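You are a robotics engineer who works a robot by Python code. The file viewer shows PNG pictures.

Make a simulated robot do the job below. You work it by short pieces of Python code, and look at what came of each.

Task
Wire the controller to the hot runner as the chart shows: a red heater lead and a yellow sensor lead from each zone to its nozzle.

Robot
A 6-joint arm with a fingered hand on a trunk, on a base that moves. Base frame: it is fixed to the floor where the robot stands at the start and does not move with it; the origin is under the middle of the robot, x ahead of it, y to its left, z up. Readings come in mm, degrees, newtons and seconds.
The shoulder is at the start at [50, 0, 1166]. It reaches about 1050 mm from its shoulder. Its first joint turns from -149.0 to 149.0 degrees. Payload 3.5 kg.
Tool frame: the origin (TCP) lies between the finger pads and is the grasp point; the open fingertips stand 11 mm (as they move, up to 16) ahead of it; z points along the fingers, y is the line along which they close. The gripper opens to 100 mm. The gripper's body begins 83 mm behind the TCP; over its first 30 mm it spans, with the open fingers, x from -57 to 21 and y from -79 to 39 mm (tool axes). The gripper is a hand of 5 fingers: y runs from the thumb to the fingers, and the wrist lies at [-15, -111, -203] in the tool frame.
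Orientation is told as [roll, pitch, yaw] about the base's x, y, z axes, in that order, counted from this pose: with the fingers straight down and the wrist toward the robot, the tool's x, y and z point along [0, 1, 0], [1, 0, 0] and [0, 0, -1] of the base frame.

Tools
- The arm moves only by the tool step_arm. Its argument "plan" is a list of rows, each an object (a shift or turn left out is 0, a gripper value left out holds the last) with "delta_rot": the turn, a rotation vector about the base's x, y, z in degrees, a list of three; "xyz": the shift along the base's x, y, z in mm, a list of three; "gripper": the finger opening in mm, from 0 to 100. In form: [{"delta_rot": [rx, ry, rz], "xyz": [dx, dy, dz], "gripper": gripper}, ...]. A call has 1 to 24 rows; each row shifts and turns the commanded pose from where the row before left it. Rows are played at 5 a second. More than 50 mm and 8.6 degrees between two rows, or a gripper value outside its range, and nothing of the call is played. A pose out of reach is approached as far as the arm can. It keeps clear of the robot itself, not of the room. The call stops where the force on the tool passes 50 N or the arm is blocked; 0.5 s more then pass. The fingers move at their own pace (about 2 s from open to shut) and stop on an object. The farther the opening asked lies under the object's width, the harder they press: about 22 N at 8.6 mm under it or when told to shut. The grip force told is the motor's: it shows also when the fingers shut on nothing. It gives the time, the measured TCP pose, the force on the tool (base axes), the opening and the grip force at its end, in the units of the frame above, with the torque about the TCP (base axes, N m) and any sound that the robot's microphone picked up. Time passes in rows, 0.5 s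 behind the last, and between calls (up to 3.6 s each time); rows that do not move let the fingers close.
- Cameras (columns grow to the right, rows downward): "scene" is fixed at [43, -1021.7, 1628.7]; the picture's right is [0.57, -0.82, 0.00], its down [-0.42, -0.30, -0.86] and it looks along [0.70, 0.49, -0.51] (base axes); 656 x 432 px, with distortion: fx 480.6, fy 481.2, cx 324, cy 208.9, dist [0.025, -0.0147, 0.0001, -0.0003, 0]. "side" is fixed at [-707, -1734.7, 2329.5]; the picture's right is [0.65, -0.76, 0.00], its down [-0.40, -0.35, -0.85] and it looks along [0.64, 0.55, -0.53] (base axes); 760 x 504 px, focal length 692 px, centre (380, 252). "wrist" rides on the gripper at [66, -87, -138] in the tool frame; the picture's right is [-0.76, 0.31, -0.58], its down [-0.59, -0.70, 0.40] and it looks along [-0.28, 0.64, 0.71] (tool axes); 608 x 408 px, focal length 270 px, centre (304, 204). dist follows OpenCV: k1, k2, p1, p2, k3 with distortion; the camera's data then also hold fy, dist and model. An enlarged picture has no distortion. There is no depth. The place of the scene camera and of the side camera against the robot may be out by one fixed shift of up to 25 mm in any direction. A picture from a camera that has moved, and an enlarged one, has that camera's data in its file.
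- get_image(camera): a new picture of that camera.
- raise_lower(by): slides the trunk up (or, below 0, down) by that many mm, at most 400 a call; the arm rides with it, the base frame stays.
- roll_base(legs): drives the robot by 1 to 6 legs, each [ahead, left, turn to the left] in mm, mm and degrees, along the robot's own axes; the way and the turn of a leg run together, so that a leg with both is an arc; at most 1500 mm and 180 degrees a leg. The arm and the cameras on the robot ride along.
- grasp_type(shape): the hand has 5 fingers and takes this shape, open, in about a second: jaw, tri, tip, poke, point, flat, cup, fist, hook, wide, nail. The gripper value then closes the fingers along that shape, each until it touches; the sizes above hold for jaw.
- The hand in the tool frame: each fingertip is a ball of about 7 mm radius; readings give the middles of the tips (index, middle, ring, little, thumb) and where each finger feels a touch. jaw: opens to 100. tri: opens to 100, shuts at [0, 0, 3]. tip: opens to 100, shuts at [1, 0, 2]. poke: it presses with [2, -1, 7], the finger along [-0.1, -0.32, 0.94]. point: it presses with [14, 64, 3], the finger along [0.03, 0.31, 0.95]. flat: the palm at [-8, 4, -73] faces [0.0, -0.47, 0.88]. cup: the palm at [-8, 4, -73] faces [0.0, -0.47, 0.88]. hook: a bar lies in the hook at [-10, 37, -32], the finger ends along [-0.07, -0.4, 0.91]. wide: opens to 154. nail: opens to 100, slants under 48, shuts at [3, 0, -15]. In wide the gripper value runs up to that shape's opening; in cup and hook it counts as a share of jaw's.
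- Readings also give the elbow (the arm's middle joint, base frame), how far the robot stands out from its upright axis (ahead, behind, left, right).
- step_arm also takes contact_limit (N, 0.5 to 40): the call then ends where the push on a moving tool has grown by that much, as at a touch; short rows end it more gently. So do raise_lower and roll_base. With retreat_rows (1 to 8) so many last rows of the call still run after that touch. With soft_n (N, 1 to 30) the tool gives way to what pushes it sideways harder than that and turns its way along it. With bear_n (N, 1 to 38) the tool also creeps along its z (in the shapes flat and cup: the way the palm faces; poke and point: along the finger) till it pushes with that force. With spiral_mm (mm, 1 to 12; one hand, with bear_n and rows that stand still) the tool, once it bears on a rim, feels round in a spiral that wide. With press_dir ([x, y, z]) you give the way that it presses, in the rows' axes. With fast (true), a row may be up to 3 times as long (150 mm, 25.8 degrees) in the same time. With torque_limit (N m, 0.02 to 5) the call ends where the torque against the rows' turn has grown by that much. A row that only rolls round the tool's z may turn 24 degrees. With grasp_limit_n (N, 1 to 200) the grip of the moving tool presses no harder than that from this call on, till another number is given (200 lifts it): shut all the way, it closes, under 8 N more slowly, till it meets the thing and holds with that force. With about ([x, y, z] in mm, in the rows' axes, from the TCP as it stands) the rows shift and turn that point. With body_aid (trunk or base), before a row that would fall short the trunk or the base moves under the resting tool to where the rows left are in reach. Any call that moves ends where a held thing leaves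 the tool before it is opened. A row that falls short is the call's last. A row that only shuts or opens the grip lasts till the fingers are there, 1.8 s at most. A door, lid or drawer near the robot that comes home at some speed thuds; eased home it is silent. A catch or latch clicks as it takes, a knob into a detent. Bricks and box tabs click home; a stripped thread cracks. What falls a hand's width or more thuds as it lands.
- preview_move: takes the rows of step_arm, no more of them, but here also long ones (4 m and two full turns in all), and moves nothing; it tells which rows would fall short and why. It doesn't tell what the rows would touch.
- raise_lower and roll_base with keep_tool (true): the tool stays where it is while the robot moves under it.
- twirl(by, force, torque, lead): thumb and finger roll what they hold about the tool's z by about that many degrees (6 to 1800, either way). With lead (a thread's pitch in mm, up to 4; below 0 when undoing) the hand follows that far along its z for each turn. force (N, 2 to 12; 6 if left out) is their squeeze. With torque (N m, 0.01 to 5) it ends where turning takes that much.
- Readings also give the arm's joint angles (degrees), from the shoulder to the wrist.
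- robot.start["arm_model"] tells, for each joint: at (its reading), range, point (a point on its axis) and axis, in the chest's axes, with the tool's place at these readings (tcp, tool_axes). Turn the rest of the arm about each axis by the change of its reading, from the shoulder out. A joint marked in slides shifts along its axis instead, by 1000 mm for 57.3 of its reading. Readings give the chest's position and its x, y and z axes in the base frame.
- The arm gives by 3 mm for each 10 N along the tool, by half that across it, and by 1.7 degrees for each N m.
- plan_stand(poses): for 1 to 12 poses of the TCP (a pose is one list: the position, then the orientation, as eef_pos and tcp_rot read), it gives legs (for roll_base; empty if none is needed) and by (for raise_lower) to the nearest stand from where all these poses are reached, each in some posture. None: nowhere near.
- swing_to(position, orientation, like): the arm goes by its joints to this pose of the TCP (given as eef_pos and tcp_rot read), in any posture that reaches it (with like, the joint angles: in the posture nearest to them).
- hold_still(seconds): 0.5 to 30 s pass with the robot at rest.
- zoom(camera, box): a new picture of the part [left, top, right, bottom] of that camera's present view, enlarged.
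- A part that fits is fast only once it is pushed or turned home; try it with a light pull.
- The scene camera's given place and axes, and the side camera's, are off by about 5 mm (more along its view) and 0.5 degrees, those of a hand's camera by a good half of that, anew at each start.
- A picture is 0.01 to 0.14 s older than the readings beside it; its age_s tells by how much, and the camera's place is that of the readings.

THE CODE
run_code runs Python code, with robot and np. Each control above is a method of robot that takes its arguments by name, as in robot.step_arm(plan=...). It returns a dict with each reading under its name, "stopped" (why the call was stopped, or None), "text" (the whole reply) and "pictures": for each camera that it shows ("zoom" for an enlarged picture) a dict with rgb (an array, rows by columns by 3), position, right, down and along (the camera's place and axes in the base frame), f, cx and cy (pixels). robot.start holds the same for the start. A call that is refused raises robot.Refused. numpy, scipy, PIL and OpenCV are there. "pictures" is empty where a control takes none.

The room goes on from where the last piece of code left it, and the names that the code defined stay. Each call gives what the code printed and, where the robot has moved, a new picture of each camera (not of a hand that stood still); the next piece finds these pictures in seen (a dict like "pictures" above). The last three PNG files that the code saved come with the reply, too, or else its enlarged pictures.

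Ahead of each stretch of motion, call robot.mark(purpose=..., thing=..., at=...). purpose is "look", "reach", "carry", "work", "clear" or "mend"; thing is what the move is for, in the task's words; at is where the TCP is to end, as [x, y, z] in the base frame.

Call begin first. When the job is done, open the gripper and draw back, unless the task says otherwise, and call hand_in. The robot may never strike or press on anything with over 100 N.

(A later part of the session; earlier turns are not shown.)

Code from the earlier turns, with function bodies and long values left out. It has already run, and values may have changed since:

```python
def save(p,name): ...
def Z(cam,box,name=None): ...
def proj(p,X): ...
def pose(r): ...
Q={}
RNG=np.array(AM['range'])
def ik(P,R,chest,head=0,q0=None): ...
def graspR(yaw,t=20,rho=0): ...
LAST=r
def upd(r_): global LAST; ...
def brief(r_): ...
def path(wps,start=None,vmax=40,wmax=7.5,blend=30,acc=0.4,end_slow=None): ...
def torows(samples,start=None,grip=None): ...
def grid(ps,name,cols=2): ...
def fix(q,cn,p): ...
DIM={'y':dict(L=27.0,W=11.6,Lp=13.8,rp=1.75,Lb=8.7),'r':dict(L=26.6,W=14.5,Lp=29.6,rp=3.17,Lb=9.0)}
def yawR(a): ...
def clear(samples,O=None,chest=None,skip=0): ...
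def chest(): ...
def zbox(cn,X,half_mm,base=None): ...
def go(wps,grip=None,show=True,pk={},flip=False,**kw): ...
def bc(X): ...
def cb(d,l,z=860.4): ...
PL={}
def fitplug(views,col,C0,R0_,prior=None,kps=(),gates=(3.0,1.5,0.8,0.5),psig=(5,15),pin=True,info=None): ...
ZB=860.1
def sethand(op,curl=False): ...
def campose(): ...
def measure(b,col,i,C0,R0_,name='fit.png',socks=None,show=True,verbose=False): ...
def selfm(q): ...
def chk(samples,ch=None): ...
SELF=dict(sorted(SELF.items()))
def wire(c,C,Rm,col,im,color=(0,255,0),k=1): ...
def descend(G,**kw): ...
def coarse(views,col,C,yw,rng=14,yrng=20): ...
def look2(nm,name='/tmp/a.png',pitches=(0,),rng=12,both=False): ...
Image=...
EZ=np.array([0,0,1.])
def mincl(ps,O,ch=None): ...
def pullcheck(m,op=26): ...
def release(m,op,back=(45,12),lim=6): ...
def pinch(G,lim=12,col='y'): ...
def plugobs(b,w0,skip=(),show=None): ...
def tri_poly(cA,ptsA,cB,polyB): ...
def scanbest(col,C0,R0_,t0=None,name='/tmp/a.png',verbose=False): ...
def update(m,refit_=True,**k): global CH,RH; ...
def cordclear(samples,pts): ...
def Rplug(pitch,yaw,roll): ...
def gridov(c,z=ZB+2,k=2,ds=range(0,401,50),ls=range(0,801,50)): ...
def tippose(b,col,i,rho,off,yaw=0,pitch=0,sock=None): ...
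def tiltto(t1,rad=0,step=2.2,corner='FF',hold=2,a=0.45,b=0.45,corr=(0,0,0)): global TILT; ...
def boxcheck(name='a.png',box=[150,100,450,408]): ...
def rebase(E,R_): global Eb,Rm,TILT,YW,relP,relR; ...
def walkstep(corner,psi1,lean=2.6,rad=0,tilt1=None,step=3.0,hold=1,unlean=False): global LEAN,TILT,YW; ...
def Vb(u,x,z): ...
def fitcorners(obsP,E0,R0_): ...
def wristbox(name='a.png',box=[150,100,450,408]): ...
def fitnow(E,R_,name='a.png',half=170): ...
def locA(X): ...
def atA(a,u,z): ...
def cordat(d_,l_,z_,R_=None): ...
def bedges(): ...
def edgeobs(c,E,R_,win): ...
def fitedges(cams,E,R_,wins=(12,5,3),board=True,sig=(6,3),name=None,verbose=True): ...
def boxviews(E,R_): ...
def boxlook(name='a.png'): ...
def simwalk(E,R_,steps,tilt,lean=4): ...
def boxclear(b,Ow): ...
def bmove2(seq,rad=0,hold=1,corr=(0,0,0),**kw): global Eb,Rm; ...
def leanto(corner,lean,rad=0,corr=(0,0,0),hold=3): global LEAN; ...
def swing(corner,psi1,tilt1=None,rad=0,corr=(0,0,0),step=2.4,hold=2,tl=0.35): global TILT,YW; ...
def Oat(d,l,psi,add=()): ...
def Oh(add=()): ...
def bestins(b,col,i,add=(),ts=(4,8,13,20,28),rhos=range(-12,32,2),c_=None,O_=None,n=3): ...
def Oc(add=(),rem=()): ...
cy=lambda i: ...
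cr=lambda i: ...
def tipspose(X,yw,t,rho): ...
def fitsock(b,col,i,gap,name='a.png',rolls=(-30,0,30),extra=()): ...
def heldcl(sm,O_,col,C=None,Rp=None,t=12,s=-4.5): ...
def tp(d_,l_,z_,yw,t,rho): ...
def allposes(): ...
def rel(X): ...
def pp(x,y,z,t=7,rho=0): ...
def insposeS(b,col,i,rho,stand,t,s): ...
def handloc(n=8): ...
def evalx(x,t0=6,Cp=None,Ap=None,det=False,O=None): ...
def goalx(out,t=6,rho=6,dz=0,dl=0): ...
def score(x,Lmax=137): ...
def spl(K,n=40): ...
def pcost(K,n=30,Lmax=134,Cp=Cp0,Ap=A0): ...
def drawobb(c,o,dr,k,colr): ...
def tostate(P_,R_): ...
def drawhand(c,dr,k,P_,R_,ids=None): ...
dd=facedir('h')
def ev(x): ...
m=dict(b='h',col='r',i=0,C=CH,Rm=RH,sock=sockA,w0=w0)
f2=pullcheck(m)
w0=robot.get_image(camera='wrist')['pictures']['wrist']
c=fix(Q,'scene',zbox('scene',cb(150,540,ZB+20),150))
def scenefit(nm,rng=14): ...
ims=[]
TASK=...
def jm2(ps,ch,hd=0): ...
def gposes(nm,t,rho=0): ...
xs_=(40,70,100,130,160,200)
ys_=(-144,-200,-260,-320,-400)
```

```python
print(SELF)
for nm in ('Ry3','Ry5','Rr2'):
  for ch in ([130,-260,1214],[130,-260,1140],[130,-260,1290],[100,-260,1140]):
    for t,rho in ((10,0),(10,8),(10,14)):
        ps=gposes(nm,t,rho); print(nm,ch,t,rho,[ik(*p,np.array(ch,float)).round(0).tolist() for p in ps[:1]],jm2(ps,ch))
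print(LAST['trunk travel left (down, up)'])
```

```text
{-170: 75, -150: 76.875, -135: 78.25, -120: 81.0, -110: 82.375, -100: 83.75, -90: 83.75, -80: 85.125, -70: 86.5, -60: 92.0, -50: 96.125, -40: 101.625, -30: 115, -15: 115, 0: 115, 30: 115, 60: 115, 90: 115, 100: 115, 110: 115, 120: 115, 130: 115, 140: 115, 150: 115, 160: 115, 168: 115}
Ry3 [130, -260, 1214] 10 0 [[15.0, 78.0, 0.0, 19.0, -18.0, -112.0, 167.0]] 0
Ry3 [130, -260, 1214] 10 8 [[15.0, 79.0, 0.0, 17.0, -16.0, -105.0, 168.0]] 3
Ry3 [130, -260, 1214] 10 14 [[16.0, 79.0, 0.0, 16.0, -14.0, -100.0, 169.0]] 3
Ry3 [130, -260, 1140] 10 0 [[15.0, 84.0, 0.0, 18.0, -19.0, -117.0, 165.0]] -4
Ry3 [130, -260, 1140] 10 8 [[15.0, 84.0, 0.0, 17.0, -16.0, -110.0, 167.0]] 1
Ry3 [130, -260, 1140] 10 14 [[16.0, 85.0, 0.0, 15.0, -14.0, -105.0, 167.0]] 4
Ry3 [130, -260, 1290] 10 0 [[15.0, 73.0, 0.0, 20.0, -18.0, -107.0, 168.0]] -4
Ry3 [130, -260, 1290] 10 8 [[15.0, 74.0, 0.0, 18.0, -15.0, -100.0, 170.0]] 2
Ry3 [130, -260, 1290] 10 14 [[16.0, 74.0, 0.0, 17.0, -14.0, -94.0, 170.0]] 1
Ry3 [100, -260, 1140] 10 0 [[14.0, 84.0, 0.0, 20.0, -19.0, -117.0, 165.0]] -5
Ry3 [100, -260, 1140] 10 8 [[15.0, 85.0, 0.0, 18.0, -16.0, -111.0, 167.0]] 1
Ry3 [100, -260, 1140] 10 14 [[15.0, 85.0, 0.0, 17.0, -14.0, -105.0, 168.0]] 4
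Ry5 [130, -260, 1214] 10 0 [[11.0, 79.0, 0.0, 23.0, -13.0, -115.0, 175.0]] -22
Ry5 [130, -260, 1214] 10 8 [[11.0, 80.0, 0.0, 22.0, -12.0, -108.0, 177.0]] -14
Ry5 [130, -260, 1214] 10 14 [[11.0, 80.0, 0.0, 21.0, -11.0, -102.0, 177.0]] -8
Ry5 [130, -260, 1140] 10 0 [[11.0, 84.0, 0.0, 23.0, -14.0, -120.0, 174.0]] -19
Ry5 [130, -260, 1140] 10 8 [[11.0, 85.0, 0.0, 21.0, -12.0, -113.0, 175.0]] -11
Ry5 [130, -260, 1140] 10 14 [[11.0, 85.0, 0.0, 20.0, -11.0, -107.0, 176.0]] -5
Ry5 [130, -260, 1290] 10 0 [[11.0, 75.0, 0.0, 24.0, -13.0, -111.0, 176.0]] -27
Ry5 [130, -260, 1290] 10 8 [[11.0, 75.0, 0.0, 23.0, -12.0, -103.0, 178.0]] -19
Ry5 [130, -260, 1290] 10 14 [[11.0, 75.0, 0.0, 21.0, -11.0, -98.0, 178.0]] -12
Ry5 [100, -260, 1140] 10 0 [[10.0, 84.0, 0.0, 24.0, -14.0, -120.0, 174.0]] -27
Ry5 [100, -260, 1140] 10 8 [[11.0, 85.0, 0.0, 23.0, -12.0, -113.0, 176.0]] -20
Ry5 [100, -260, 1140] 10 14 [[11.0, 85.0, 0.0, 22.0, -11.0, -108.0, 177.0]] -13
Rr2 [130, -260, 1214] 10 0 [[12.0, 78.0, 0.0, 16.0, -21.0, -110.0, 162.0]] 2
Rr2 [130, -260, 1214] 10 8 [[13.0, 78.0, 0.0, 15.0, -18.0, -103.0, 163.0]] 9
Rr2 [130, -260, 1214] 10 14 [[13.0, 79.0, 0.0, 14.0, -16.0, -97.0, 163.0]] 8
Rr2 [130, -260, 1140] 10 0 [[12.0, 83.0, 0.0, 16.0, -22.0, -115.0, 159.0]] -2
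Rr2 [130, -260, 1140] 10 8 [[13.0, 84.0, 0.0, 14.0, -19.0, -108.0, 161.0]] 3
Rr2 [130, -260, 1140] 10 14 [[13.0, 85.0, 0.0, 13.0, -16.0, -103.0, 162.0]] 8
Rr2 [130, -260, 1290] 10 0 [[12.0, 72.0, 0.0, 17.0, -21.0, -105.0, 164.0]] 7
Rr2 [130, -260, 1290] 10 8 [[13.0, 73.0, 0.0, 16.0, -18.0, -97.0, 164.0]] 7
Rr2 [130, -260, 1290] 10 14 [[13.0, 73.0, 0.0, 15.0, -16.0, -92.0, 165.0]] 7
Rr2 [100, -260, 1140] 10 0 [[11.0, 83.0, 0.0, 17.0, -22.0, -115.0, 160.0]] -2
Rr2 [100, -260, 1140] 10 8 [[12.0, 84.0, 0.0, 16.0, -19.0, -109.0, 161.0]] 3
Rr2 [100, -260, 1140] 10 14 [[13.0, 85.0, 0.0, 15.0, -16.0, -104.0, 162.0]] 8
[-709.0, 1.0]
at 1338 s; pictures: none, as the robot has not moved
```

```python
sethand(23); O_=Oc()
C,yw=PL['Ry3']; G=tipspose(C-yawR(yw)[:,0]*5+EZ*1.6,yw+2,10,6)
mv=np.array([-5,-156,0.]); Top=(G[0]+EZ*165-mv,graspR(-70,10,8))
Pn,Rn=pose(LAST)
W=[(Pn+EZ*55-dd*8,Rn),Top]
sm=path(W,vmax=40,blend=25); cl=clear(sm,O_); print(len(sm),chk(sm),cl)
sm2=[(Top[0]+mv*u,Top[1]) for u in np.linspace(0,1,8)]; print([mincl([p],O_,chest()[0]+mv*u) for p,u in zip(sm2,np.linspace(0,1,8))])
assert not chk(sm) and min(v[0] for v in cl.values())>5
robot.mark(purpose='reach',thing='yellow sensor lead from nozzle D',at=[float(x) for x in G[0]])
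r=go(W,grip=23,pk=dict(vmax=40,blend=25))
r=upd(robot.roll_base(legs=[[-5,-156,0]])); print(chest(),r['eef_pos'],r['stopped']); CHX=chest()[0]
Hov=(G[0]+EZ*38+yawR(yw)[:,0]*8,G[1]); sm=path([Hov],vmax=36); print(chk(sm),clear(sm,O_),jm2([Hov,G],CHX,chest()[1]))
```

```text
14 [] {'c': (27.8, 0, 1), 'h': (27.9, 0, 0), 'hr1': (39.3, 0, 3), 'hr0': (32.9, 0, 3), 'hr0b': (36.3, 0, 3)}
[(40, '', 0), (40, '', 0), (40, '', 0), (40, '', 0), (40, '', 0), (40, '', 0), (40, '', 0), (40, '', 0)]
stopped: None | t: 1341.0 | eef_pos: [841.2, -361.2, 1018.5] | tcp_rot: [9.9, 8.1, -160.1] | force: [-0.7, -0.3, 0.0] | moment: [0.02, 0.0, 0.0] | grip_width: 22.9 | grasp_force: 0.0 | fingertips: [[3.4, 19.3, -14.1], [-8.7, -11.9, -31.6], [-23.0, -17.2, -40.5], [-35.0, -16.1, -47.9], [3.5, -20.0, -15.2]] | joint angles: [11.6, 91.2, 0.0, 14.7, -23.2, -111.3, 148.2] | joints allow a turn about the tool's z of: [20.0, -310.0]
(array([ 125.2, -300.3, 1213.6]), np.float64(0.5614806648208488)) [838.0, -515.4, 1017.4] None
[] {'board': (37.6, 5, 3)} 3
at 1342 s; pictures: scene, wrist, side
```

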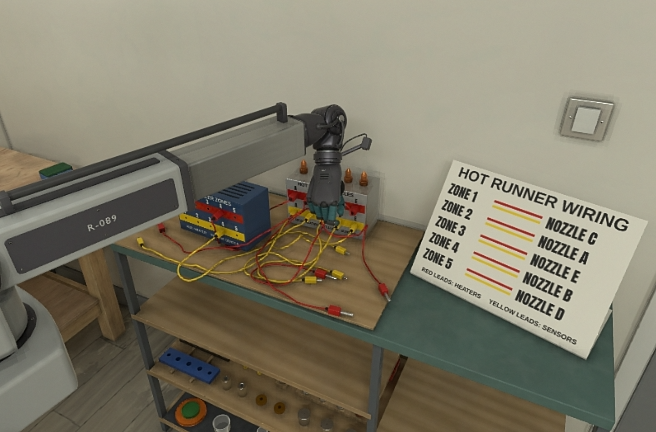

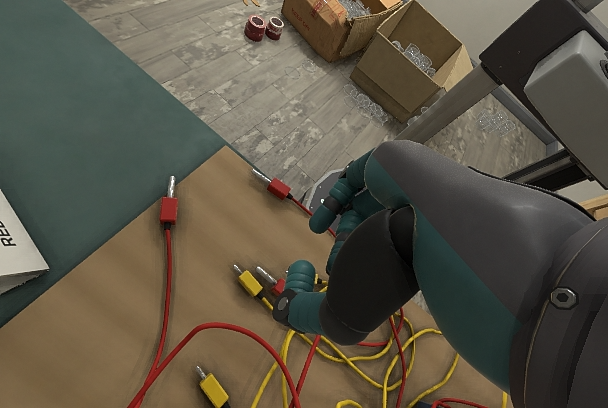

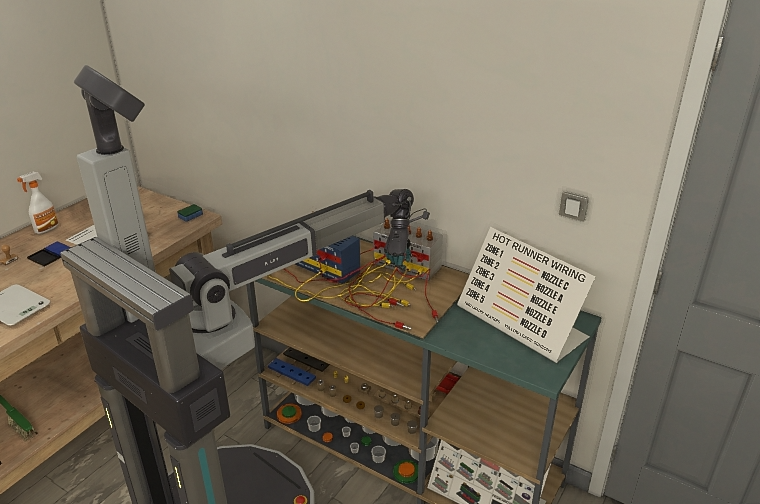

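```python
cw=fix(Q,'wrist',Z('wrist',[90,170,444,408])); cs=fix(Q,'scene',zbox('scene',cb(220,610,ZB+60),95)); cd=fix(Q,'side',zbox('side',cb(220,610,ZB+60),110))
for c,n in ((cw,'a'),(cs,'b')): Image.fromarray(np.asarray(c['rgb'])).resize((c['rgb'].shape[1]*2,c['rgb'].shape[0]*2),Image.LANCZOS).save(f'/tmp/{n}.png')
print(cw['rgb'].shape,cs['rgb'].shape)
```

```text
(408, 608, 3) (437, 656, 3)
at 1342 s; pictures: a.png, b.png
```

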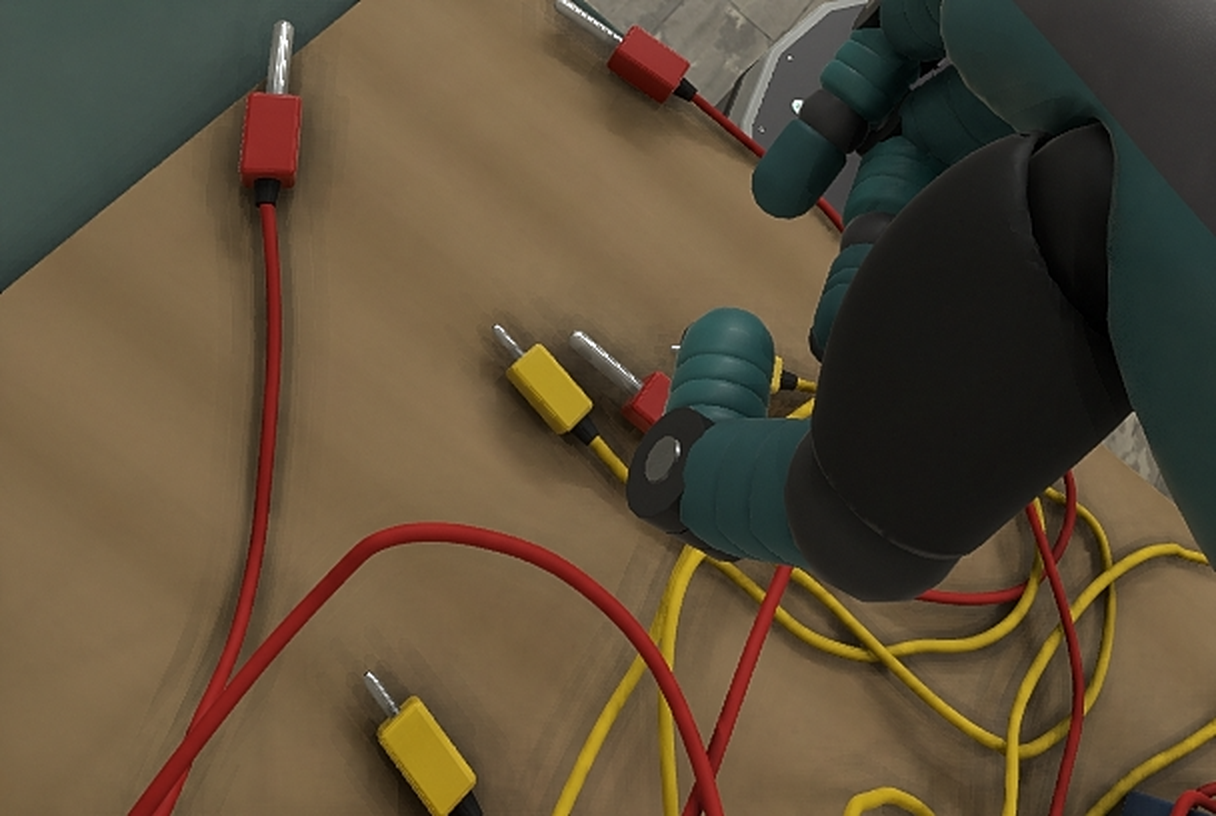

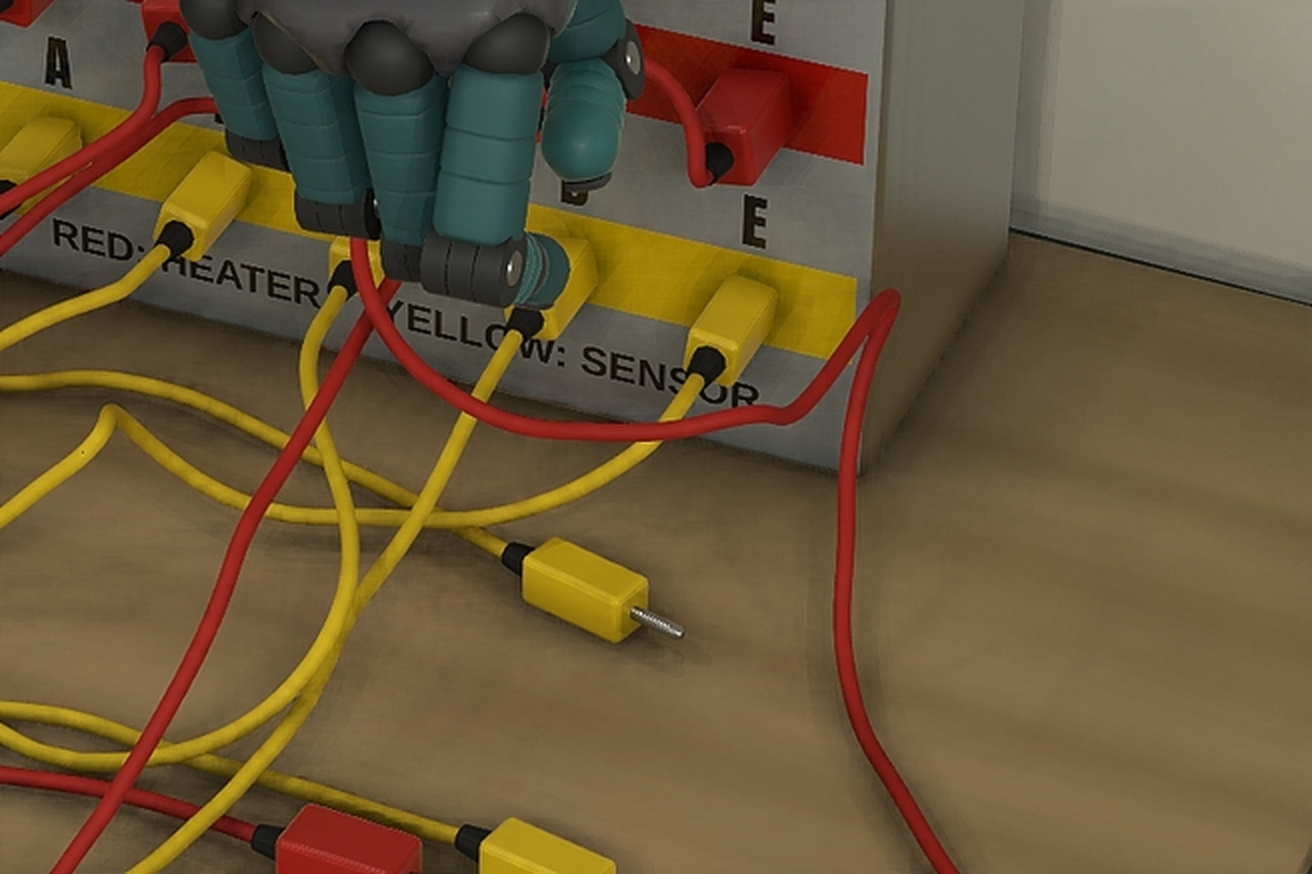

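```python
r5w=np.array([(140,810),(250,660),(370,545),(440,530),(560,570),(650,650),(712,810)])/2; r5s=np.array([(357,245),(375,320),(430,385),(520,428),(640,432),(780,415),(830,370),(888,298)])/2
R5=[x for e,x in tri_poly(cw,r5w,cs,r5s)]; print([(round(e,1),bc(x).round().tolist(),round(x[2]-ZB)) for e,x in tri_poly(cw,r5w,cs,r5s)])
X=cb(175,548,ZB+6); ims=[]
for cn,h in (('scene',45),('side',60),('wrist',45)):
    acc=[]
    for k_ in range(4):
        c=fix(Q,cn,zbox(cn,X,h)); acc.append(np.asarray(c['rgb']).astype(float))
    a=np.mean(acc,0); Image.fromarray(a.astype(np.uint8)).resize((a.shape[1]*2,a.shape[0]*2),Image.LANCZOS).save(f'/tmp/{cn}.png')
```

```text
[(np.float64(0.0), [261.0, 642.0], 75), (np.float64(0.0), [232.0, 645.0], 81), (np.float64(0.0), [204.0, 641.0], 85), (np.float64(0.0), [193.0, 631.0], 86), (np.float64(0.1), [184.0, 603.0], 82), (np.float64(0.1), [185.0, 574.0], 83), (np.float64(0.0), [202.0, 547.0], 93)]
at 1342 s; pictures: scene.png, side.png, wrist.png
```

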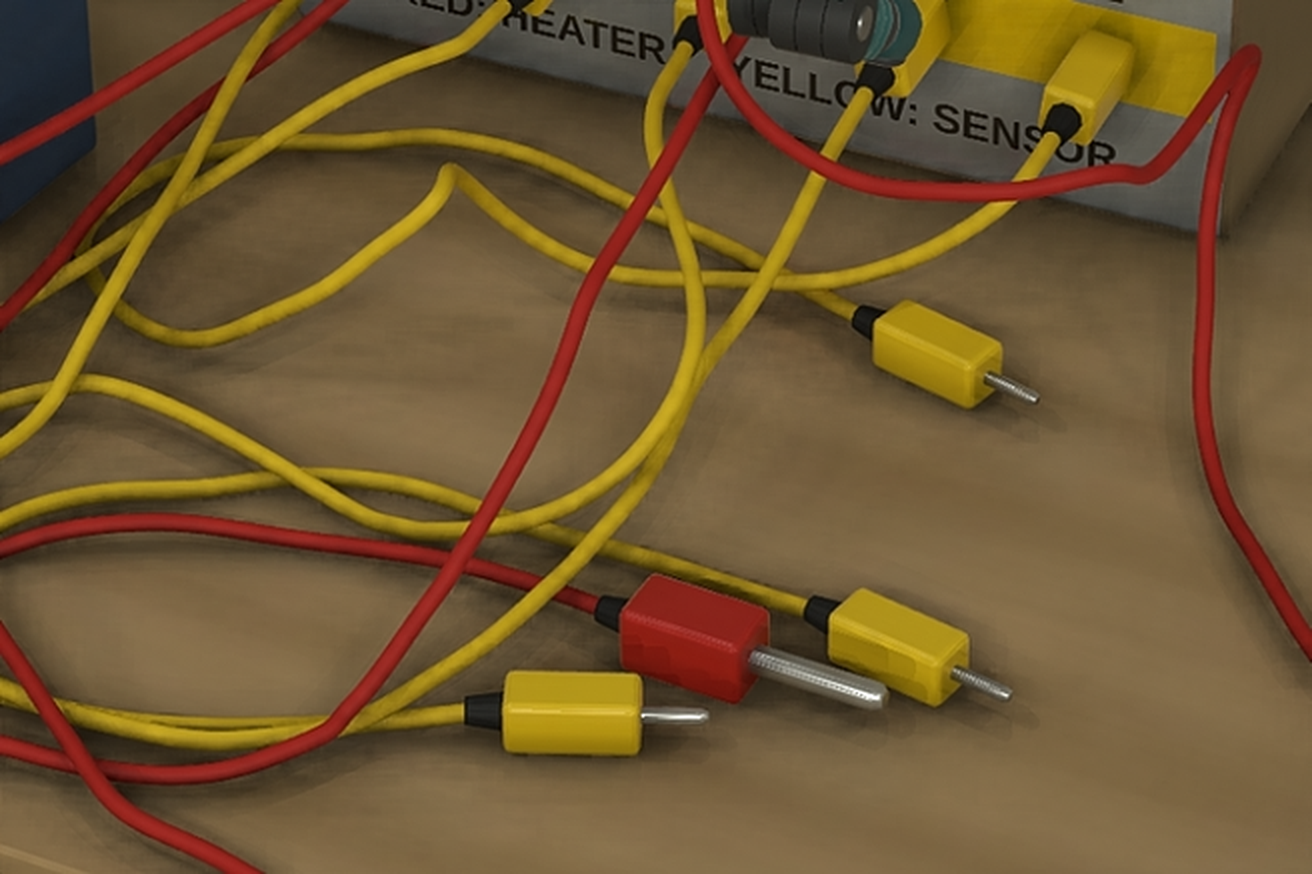

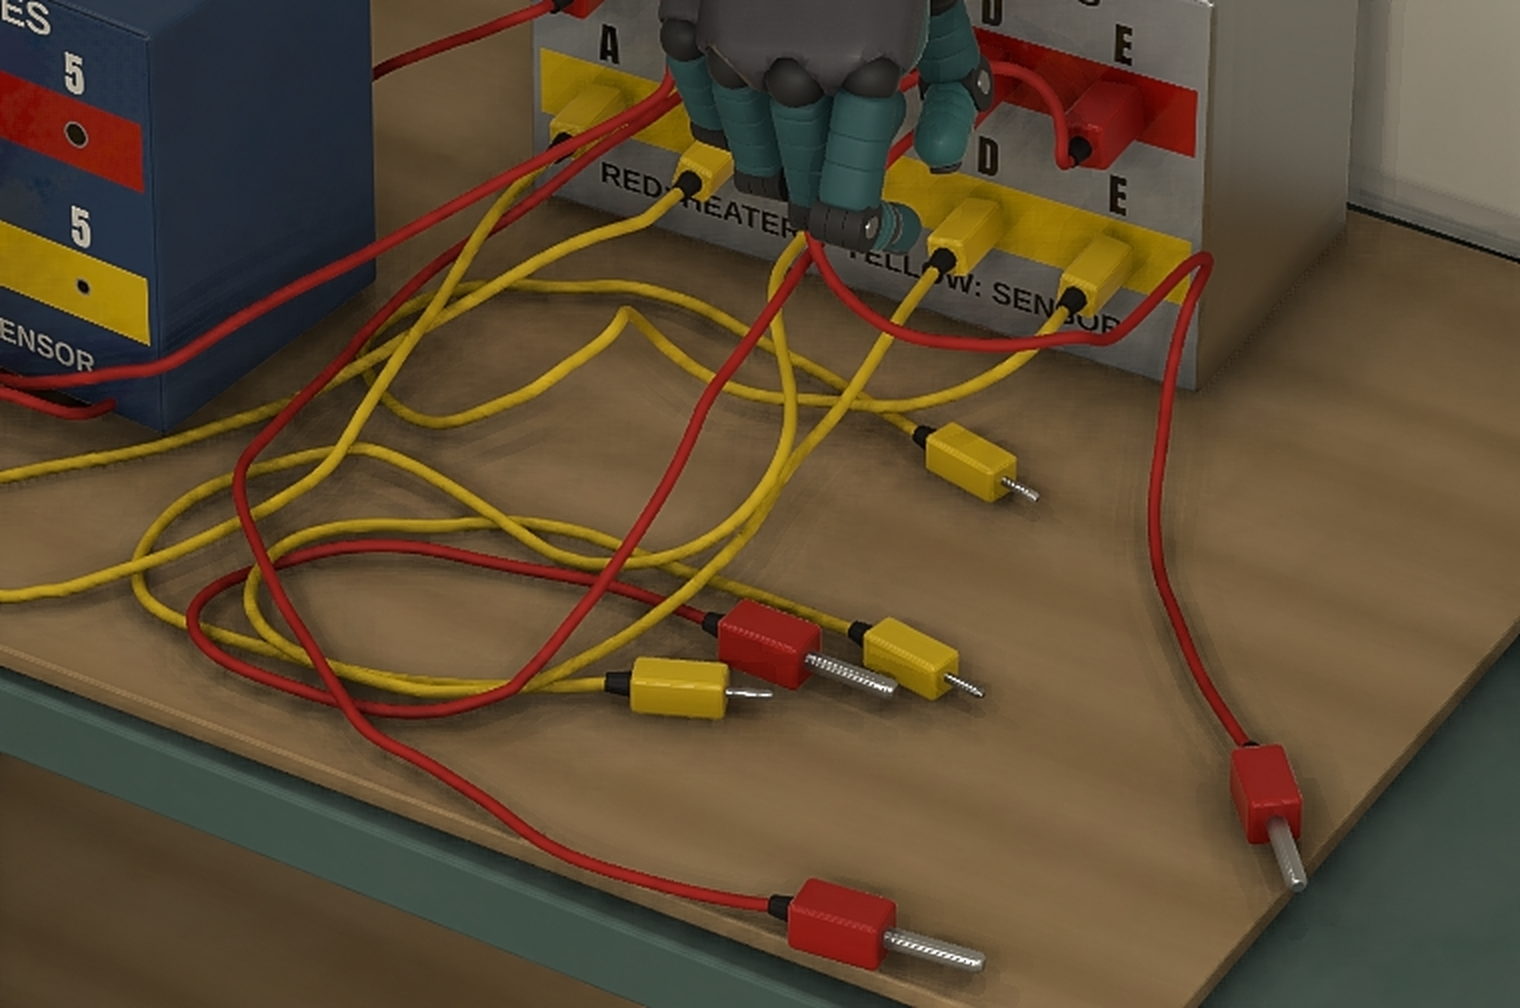

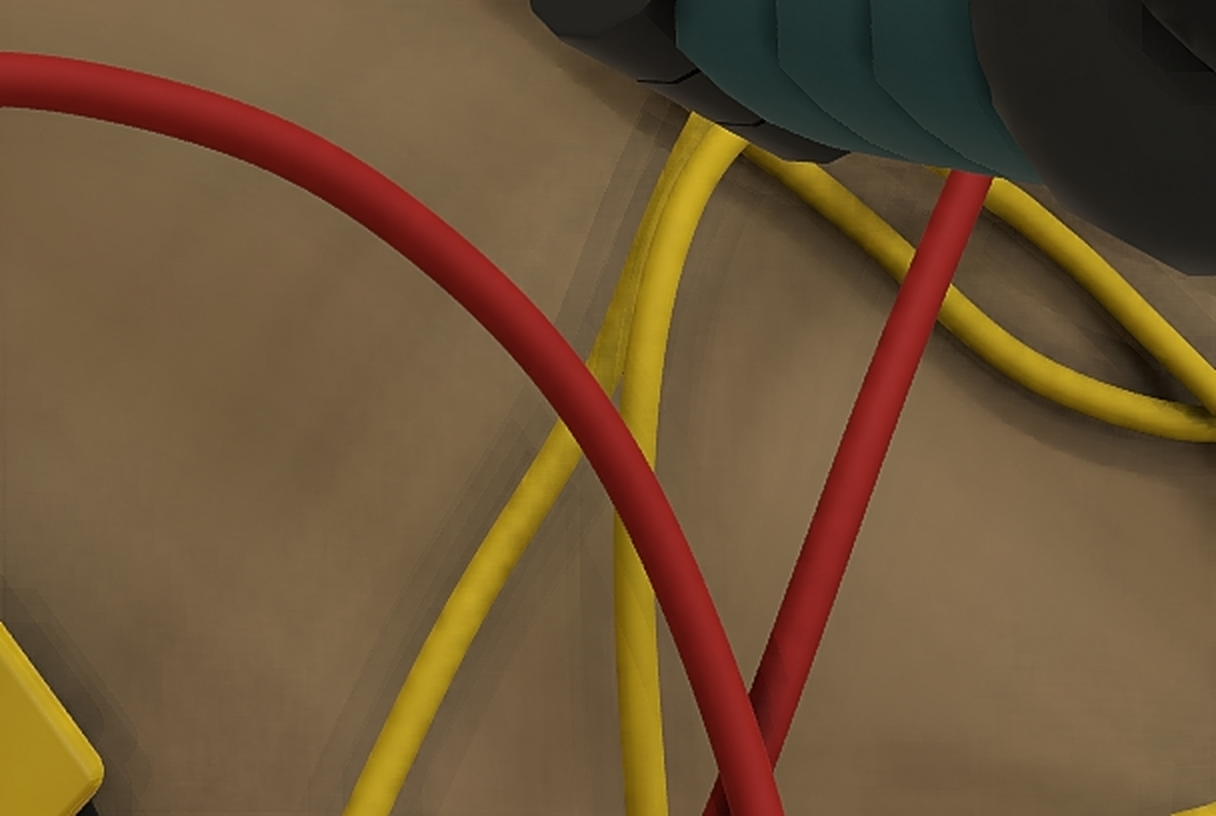

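```python
R5=np.array([cb(272,645,ZB+60)]+R5+[cb(235,540,ZB+112),cb(255,575,ZB+125)])
ed=cb(1,0)-cb(0,0); el=cb(0,1)-cb(0,0)
Hov=(G[0]+EZ*36+yawR(yw)[:,0]*8-ed*16,G[1]); W=[(Hov[0]+EZ*60-ed*4,graspR(-82,10,7)),Hov]; sm=path(W,vmax=36,blend=20)
print(chk(sm),cordclear(sm,R5),cordclear([G],R5))
r=go(W,pk=dict(vmax=36,blend=20,end_slow=0.25))
C2,y2,Rp=look2('Ry3'); PL['Ry3']=(C2,y2)
Cr,yr,_=look2('Rr2',name='/tmp/b.png'); PL['Rr2']=(Cr,yr)
```

```text
[] (18.0, 5, 2) (4.3, 0, 2)
stopped: None | t: 1344.1 | eef_pos: [817.2, -526.5, 891.2] | tcp_rot: [9.8, 6.2, -177.8] | force: [0.0, -0.2, -0.2] | moment: [-0.01, 0.01, -0.01] | grip_width: 22.9 | grasp_force: 0.0 | fingertips: [[3.4, 19.3, -14.1], [-8.7, -11.9, -31.6], [-23.0, -17.2, -40.5], [-35.0, -16.1, -47.9], [3.5, -20.0, -15.2]] | joint angles: [13.9, 81.2, 0.0, 15.9, -16.5, -108.9, 166.8] | joints allow a turn about the tool's z of: [0.0, -330.0]
Ry3 was [ 834.2 -520.3] -90.1 now [ 836.5 -520.   866.6] pitch,yaw,roll [ -0.  -90.2  -0. ] [(178, 15)] 11.8
Rr2 was [ 810.9 -485.5] -81.4 now [ 813.1 -485.5  868.1] pitch,yaw,roll [  0.  -81.4   0. ] [(100, 13)] 18.7
at 1344 s; pictures: scene, wrist, side, a.png, b.png
```

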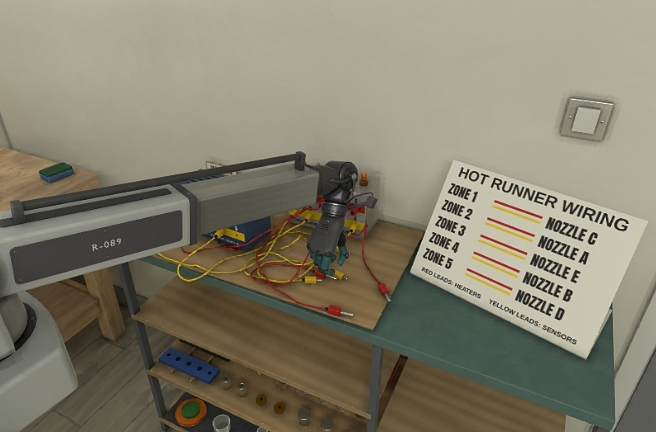

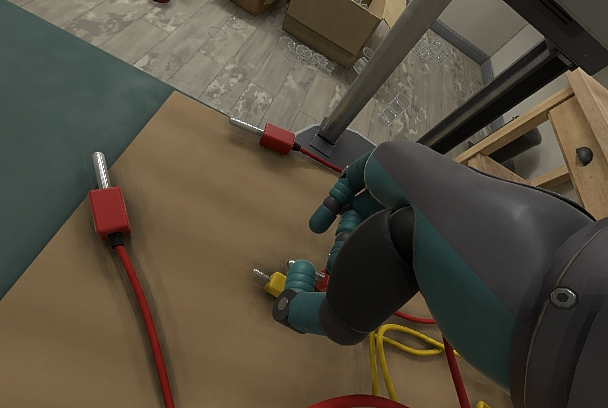

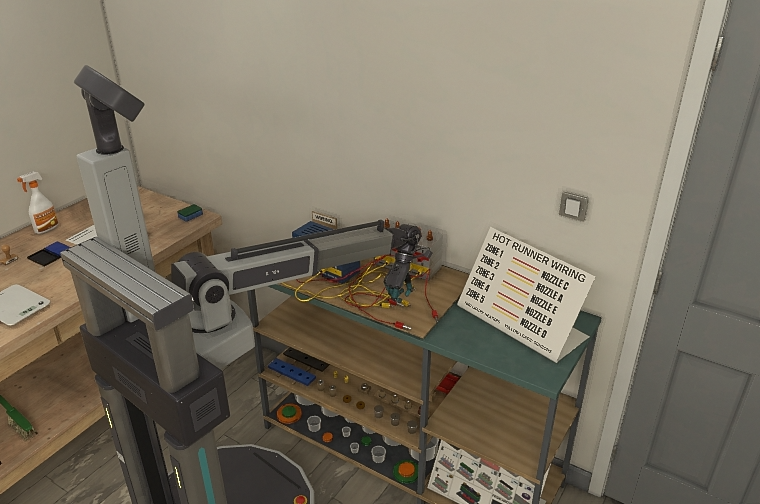

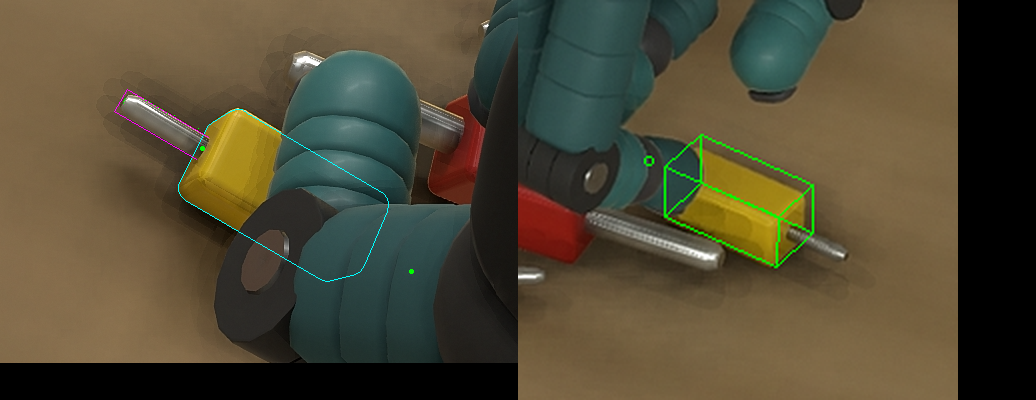

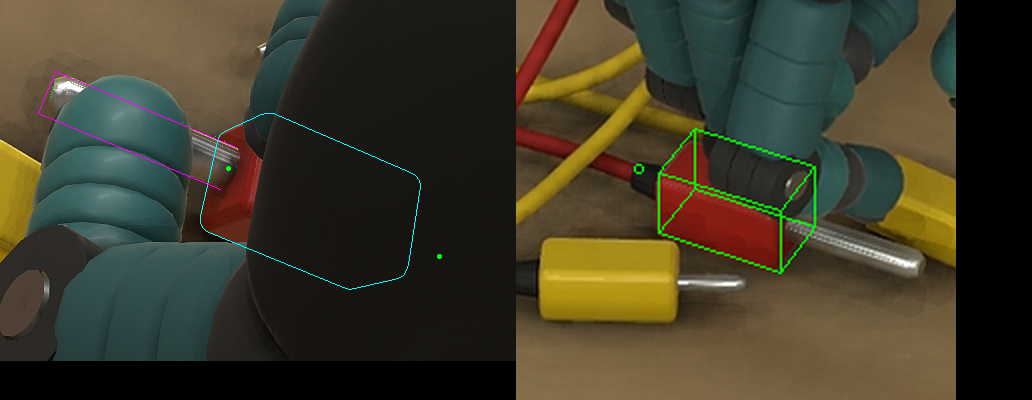

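```python
Rg=graspR(-88,10,5)
def mid(x,y,z): return np.array([x,y,ZB+z])-Rg@np.array([2.9,0,-14.4]),Rg
W=[mid(842,-545,22),mid(843,-544,9.8),mid(841.5,-532,9.6),mid(832.5,-521,9.6),mid(836.5,-515,9.5)]
Pc,Rc,Pn,Rn=campose(); sm=path(W,start=(Pc,Rc),vmax=6,blend=1.5); print(len(sm),chk(sm),cordclear(sm,R5))
r=upd(robot.step_arm(plan=torows(sm,start=(Pc,Rc)),contact_limit=6)); brief(r)
C2,y2,Rp=look2('Ry3'); 
c=fix(Q,'wrist',zbox('wrist',C2,45)); save(c,'/tmp/b.png')
```

```text
16 [] (0.8, 15, 2)
stopped: None | t: 1348.0 | eef_pos: [838.7, -512.7, 855.9] | tcp_rot: [10.0, 5.1, -178.4] | force: [0.6, -0.3, 0.9] | moment: [0.01, 0.04, 0.05] | grip_width: 22.8 | grasp_force: 0.0 | fingertips: [[3.4, 19.3, -14.1], [-8.7, -11.9, -31.6], [-23.0, -17.2, -40.5], [-35.0, -16.1, -47.9], [3.5, -20.0, -15.2]] | touch: [[-0.4, 28.4, -15.2], None, [-31.5, 24.0, -28.6], None, None] | joint angles: [12.4, 78.9, 0.0, 17.6, -15.8, -108.2, 169.2] | joints allow a turn about the tool's z of: [0.0, -330.0]
Ry3 was [ 836.5 -520. ] -90.2 now [ 840.5 -514.9  866.6] pitch,yaw,roll [  0.1 -89.    0.2] [(451, 24)] 32.2
at 1348 s; pictures: scene, wrist, side, a.png, b.png
```

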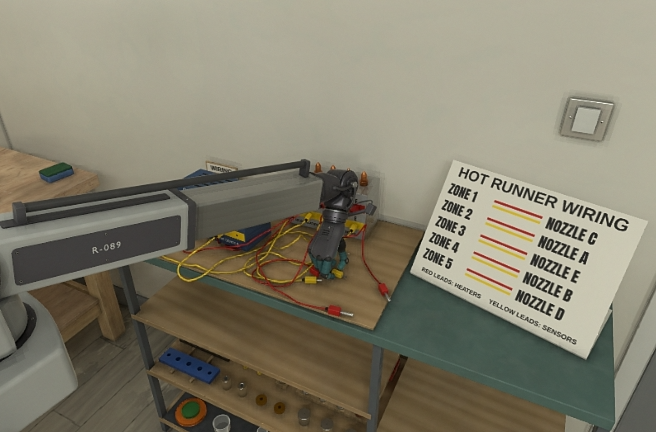

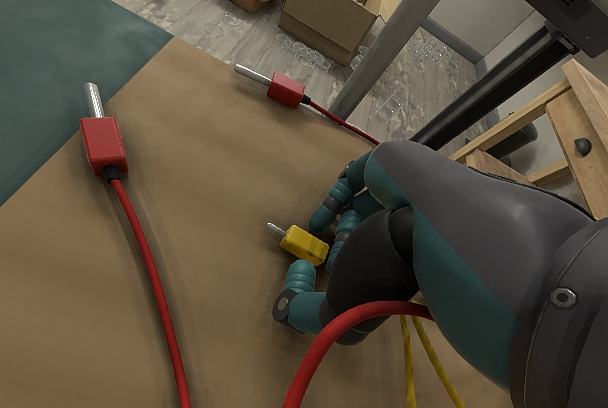

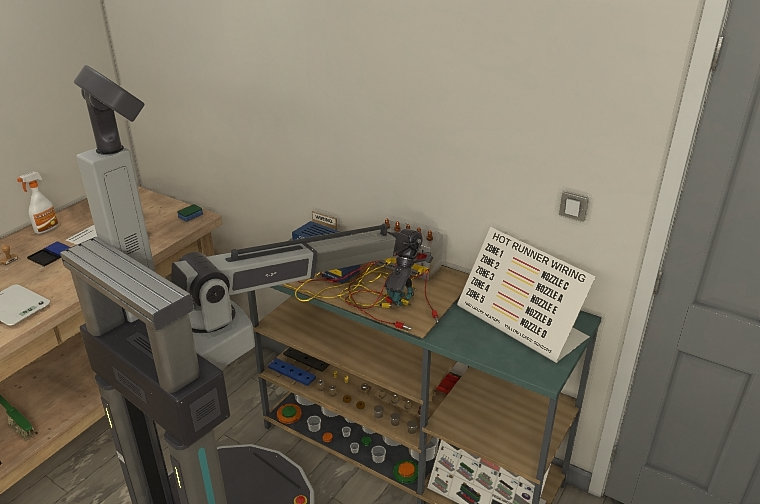

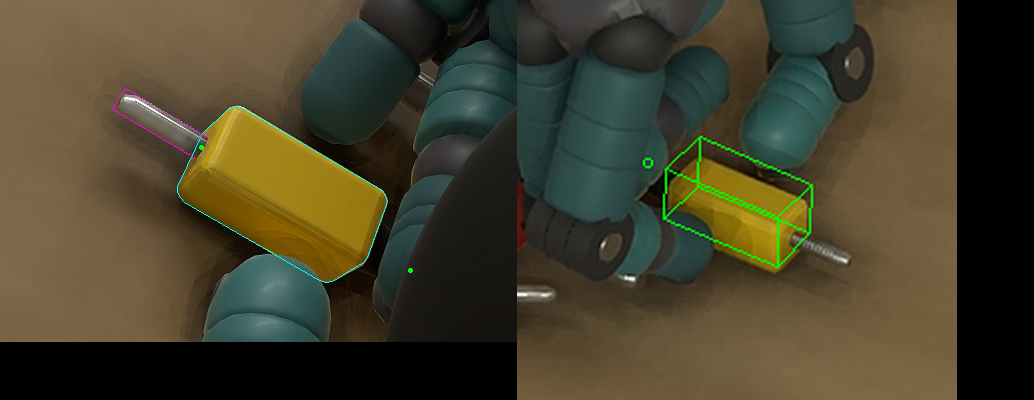

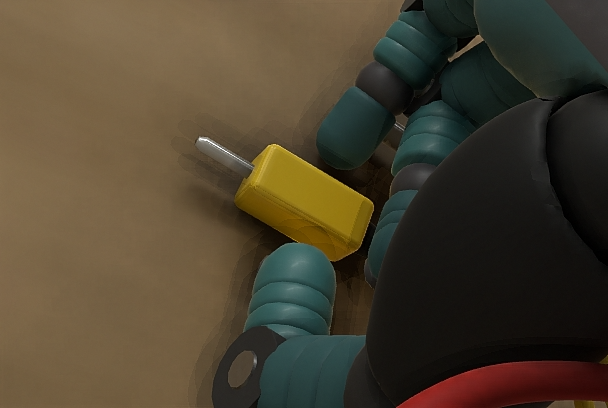

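```python
G=(C2-yawR(y2)[:,0]*5+EZ*2.4-Rg@np.array([2.9,0,-14.4]),Rg)
r=descend(G)
ok=pinch(G,22,'y'); print(ok); sethand(13,True)
CH,RH=scanbest('y',np.array([8,-1,-11.5]),Rplug(10,0,-4),t0=10); brief(LAST)
```

```text
down [839.7, -508.6, 854.8] [0.2, -1.0, 5.1] [[1.8, 30.9, -16.5], None, [-31.6, 23.4, -27.6], None, None] None
err [-0.9 -0.   1. ]
closed 6.3 [-0.5, 0.2, 2.2] [[2.9, 6.1, -13.9], None, [-30.7, 21.8, -29.0], None, [3.2, -6.7, -14.1]] [3.6, 9.9, -16.1] [3.0, -11.3, -14.9]
True
in hand [  8.1  -0.9 -10.7] [10.4 -2.4 -5.2] [(459, 22)] cost 15.1 tips yaw -1.6 scores [11, -7, -10, -29, -39, -29, -6, 13, -40]
stopped: None | t: 1350.6 | eef_pos: [841.0, -507.0, 854.4] | tcp_rot: [9.7, 4.5, -177.9] | force: [-0.5, 0.2, 2.2] | mean force: [-0.17, -0.17, 3.3] | moment: [0.1, 0.07, 0.02] | grip_width: 6.3 | grasp_force: 21.8 | fingertips: [[3.6, 9.9, -16.1], [-8.6, -14.8, -37.5], [-22.3, -17.8, -46.0], [-31.6, -17.8, -53.9], [3.0, -11.3, -14.9]] | touch: [[2.9, 6.1, -13.9], None, [-30.7, 21.8, -29.0], None, [3.2, -6.7, -14.1]] | joint angles: [12.0, 78.7, 0.0, 17.7, -15.7, -108.6, 169.0] | joints allow a turn about the tool's z of: [0.0, -330.0]
at 1351 s; pictures: scene, wrist, side, a.png
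```

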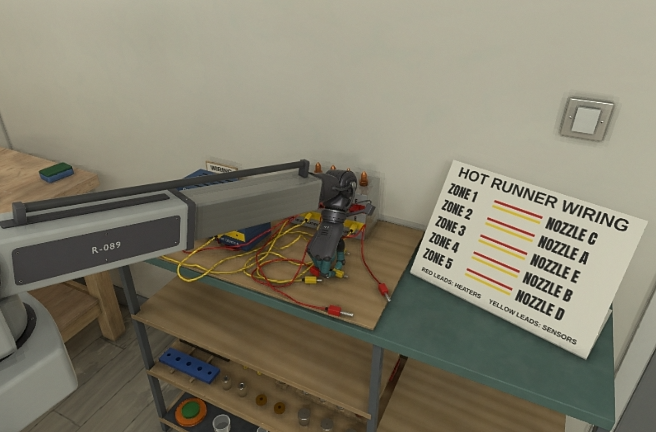

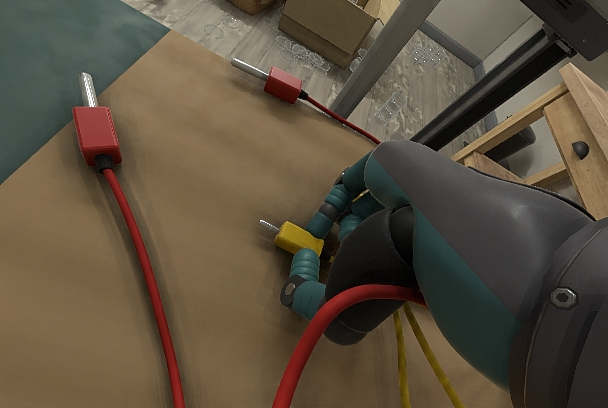

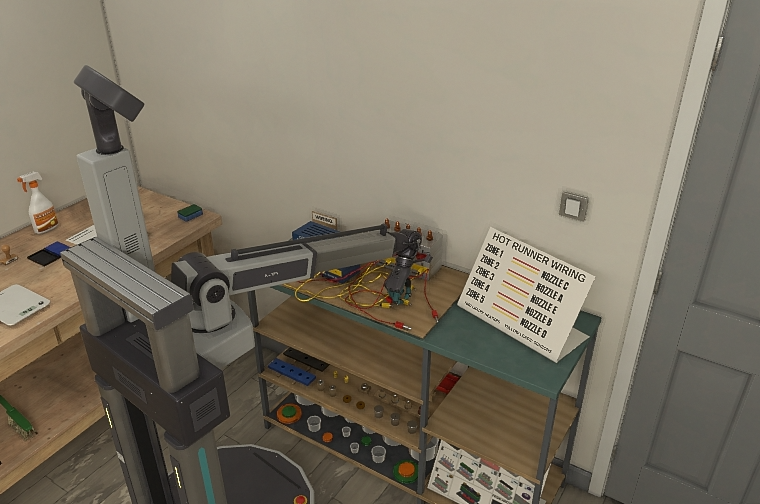

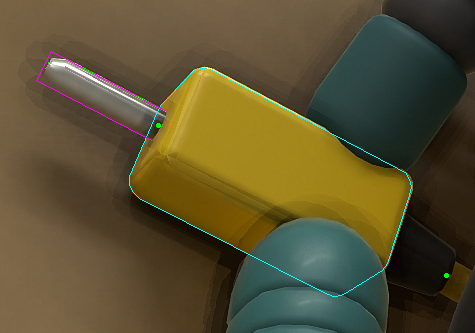

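```python
del PL['Ry3']; O_=Oc()
for rho in (12,16,20,24,28):
    ps=[tippose('c','y',4,rho,(a,0,0)) for a in (-6,7,14)]; print(rho,clear(ps,O_),jm2(ps+[tippose('c','y',4,rho,(-36,10,8))],*chest()))
rho=22
E_=tippose('c','y',4,rho,(-36,10,8)); Pn,Rn=pose(LAST)
W=[(Pn+EZ*24-ed*8,Rn),tp(100,618,70,-78,10,5),tp(70,570,110,-45,5,8),tp(60,450,100,-10,4,14),E_]
sm=path(W,vmax=30,blend=20); print(len(sm),chk(sm),clear(sm,O_),heldcl(sm,O_,'y',CH,RH),cordclear(sm[1:],R5))
```

```text
12 {'c': (13.1, 2, 0), 'cy3': (6.7, 2, 1), 'cy3b': (9.2, 1, 1), 'cr3': (-3.2, 2, 2), 'cr3b': (1.3, 1, 2)} 2
16 {'c': (13.1, 2, 0), 'cy3': (9.4, 2, 1), 'cy3b': (12.0, 1, 1), 'cr3': (-0.3, 2, 2), 'cr3b': (3.8, 2, 2)} 1
20 {'c': (13.1, 2, 0), 'board': (39.0, 2, 3), 'cy3': (12.1, 2, 1), 'cy3b': (14.8, 1, 1), 'cr3': (2.9, 2, 2), 'cr3b': (6.7, 2, 2)} 1
24 {'c': (13.1, 2, 0), 'board': (38.0, 0, 3), 'cy3': (14.8, 2, 1), 'cy3b': (17.6, 1, 1), 'cr3': (6.2, 2, 2), 'cr3b': (9.9, 2, 2)} 0
28 {'c': (13.1, 2, 0), 'board': (37.0, 0, 3), 'cy3': (17.3, 2, 0), 'cy3b': (20.3, 1, 1), 'cr3': (7.3, 2, 1), 'cr3b': (12.5, 1, 1)} 0
18 [] {'h': (36.0, 0, 15), 'board': (12.1, 0, 3), 'cr3b': (34.8, 17, 1)} (8.8, 'board', 0) (8.9, 0, 2)
at 1351 s; pictures: none, as the robot has not moved
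```

```python
rho=29
E_=tippose('c','y',4,rho,(-33,12,8)); W[-1]=E_; W[-2]=tp(62,450,100,-10,4,18)
sm=path(W,vmax=30,blend=20); print(len(sm),chk(sm),clear(sm,O_),heldcl(sm,O_,'y',CH,RH),ik(*E_,*chest()).round(1))
if not chk(sm):
    robot.mark(purpose='carry',thing='yellow sensor lead from nozzle D to zone 5',at=[float(x) for x in E_[0]])
    r=go(W,pk=dict(vmax=30,blend=20,end_slow=0.25))
    CH,RH=scanbest('y',CH,RH,t0=10.4)
    m=measure('c','y',4,CH,RH,name='/tmp/b.png'); m['C'],m['Rm']=CH,RH; update(m,refit_=False)
    c=fix(Q,'side',zbox('side',cb(130,480,ZB+20),170)); Image.fromarray(gridov(c,k=1.7)).save('/tmp/c.png')
```

```text
18 [] {'h': (36.0, 0, 15), 'board': (12.1, 0, 3), 'cr3': (39.3, 17, 1), 'cr3b': (34.3, 17, 1)} (8.8, 'board', 0) [ -5.2  80.5   0.    0.6  -9.2 -73.9 100.5]
stopped: None | t: 1355.3 | eef_pos: [703.5, -255.0, 903.4] | tcp_rot: [9.3, 29.0, -88.0] | force: [-0.3, -0.4, 0.8] | moment: [-0.01, -0.05, 0.03] | grip_width: 5.7 | grasp_force: 10.0 | fingertips: [[5.2, 10.1, -15.3], [-8.3, -15.2, -49.6], [-23.4, -19.5, -54.3], [-32.1, -17.1, -62.5], [1.9, -11.9, -15.0]] | touch: [[3.9, 5.9, -15.0], None, None, None, [3.1, -6.7, -14.9]] | joint angles: [-4.9, 80.2, 0.0, 0.6, -9.0, -73.5, 100.5] | joints allow a turn about the tool's z of: [90.0, 0.0]
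in hand [ 7.9 -1.  -9.8] [ 9.3 -4.6 -3.6] [(433, 24)] cost 28.3 tips yaw -8.5 scores [9, -4, -5, -15, -20, -9, 10, 29, -20]
shift [2.37, -2.31, 3.38, 0.43, 0.47, 0.19] {('y', 2): (0.48, [-0.3, -0.1]), ('y', 4): (0.51, [0.2, -1.8]), ('r', 4): (0.53, [0.1, 0.9])}
plug [ 8.  -1.1 -9.8] [ 9.8 -5.1 -1.6] [(421, 24)] cost 30.5 | tip [35.4 -3.5 -5. ] | tip-socket along,right,up [-33.88, 12.17, 5.12] axis right,up deg [-1.7  2. ]
tip-socket along,right,up [-34.03, 12.57, 5.17] axis right,up [-1.   2.2]
at 1364 s; pictures: scene, wrist, side, a.png, b.png, c.png
```

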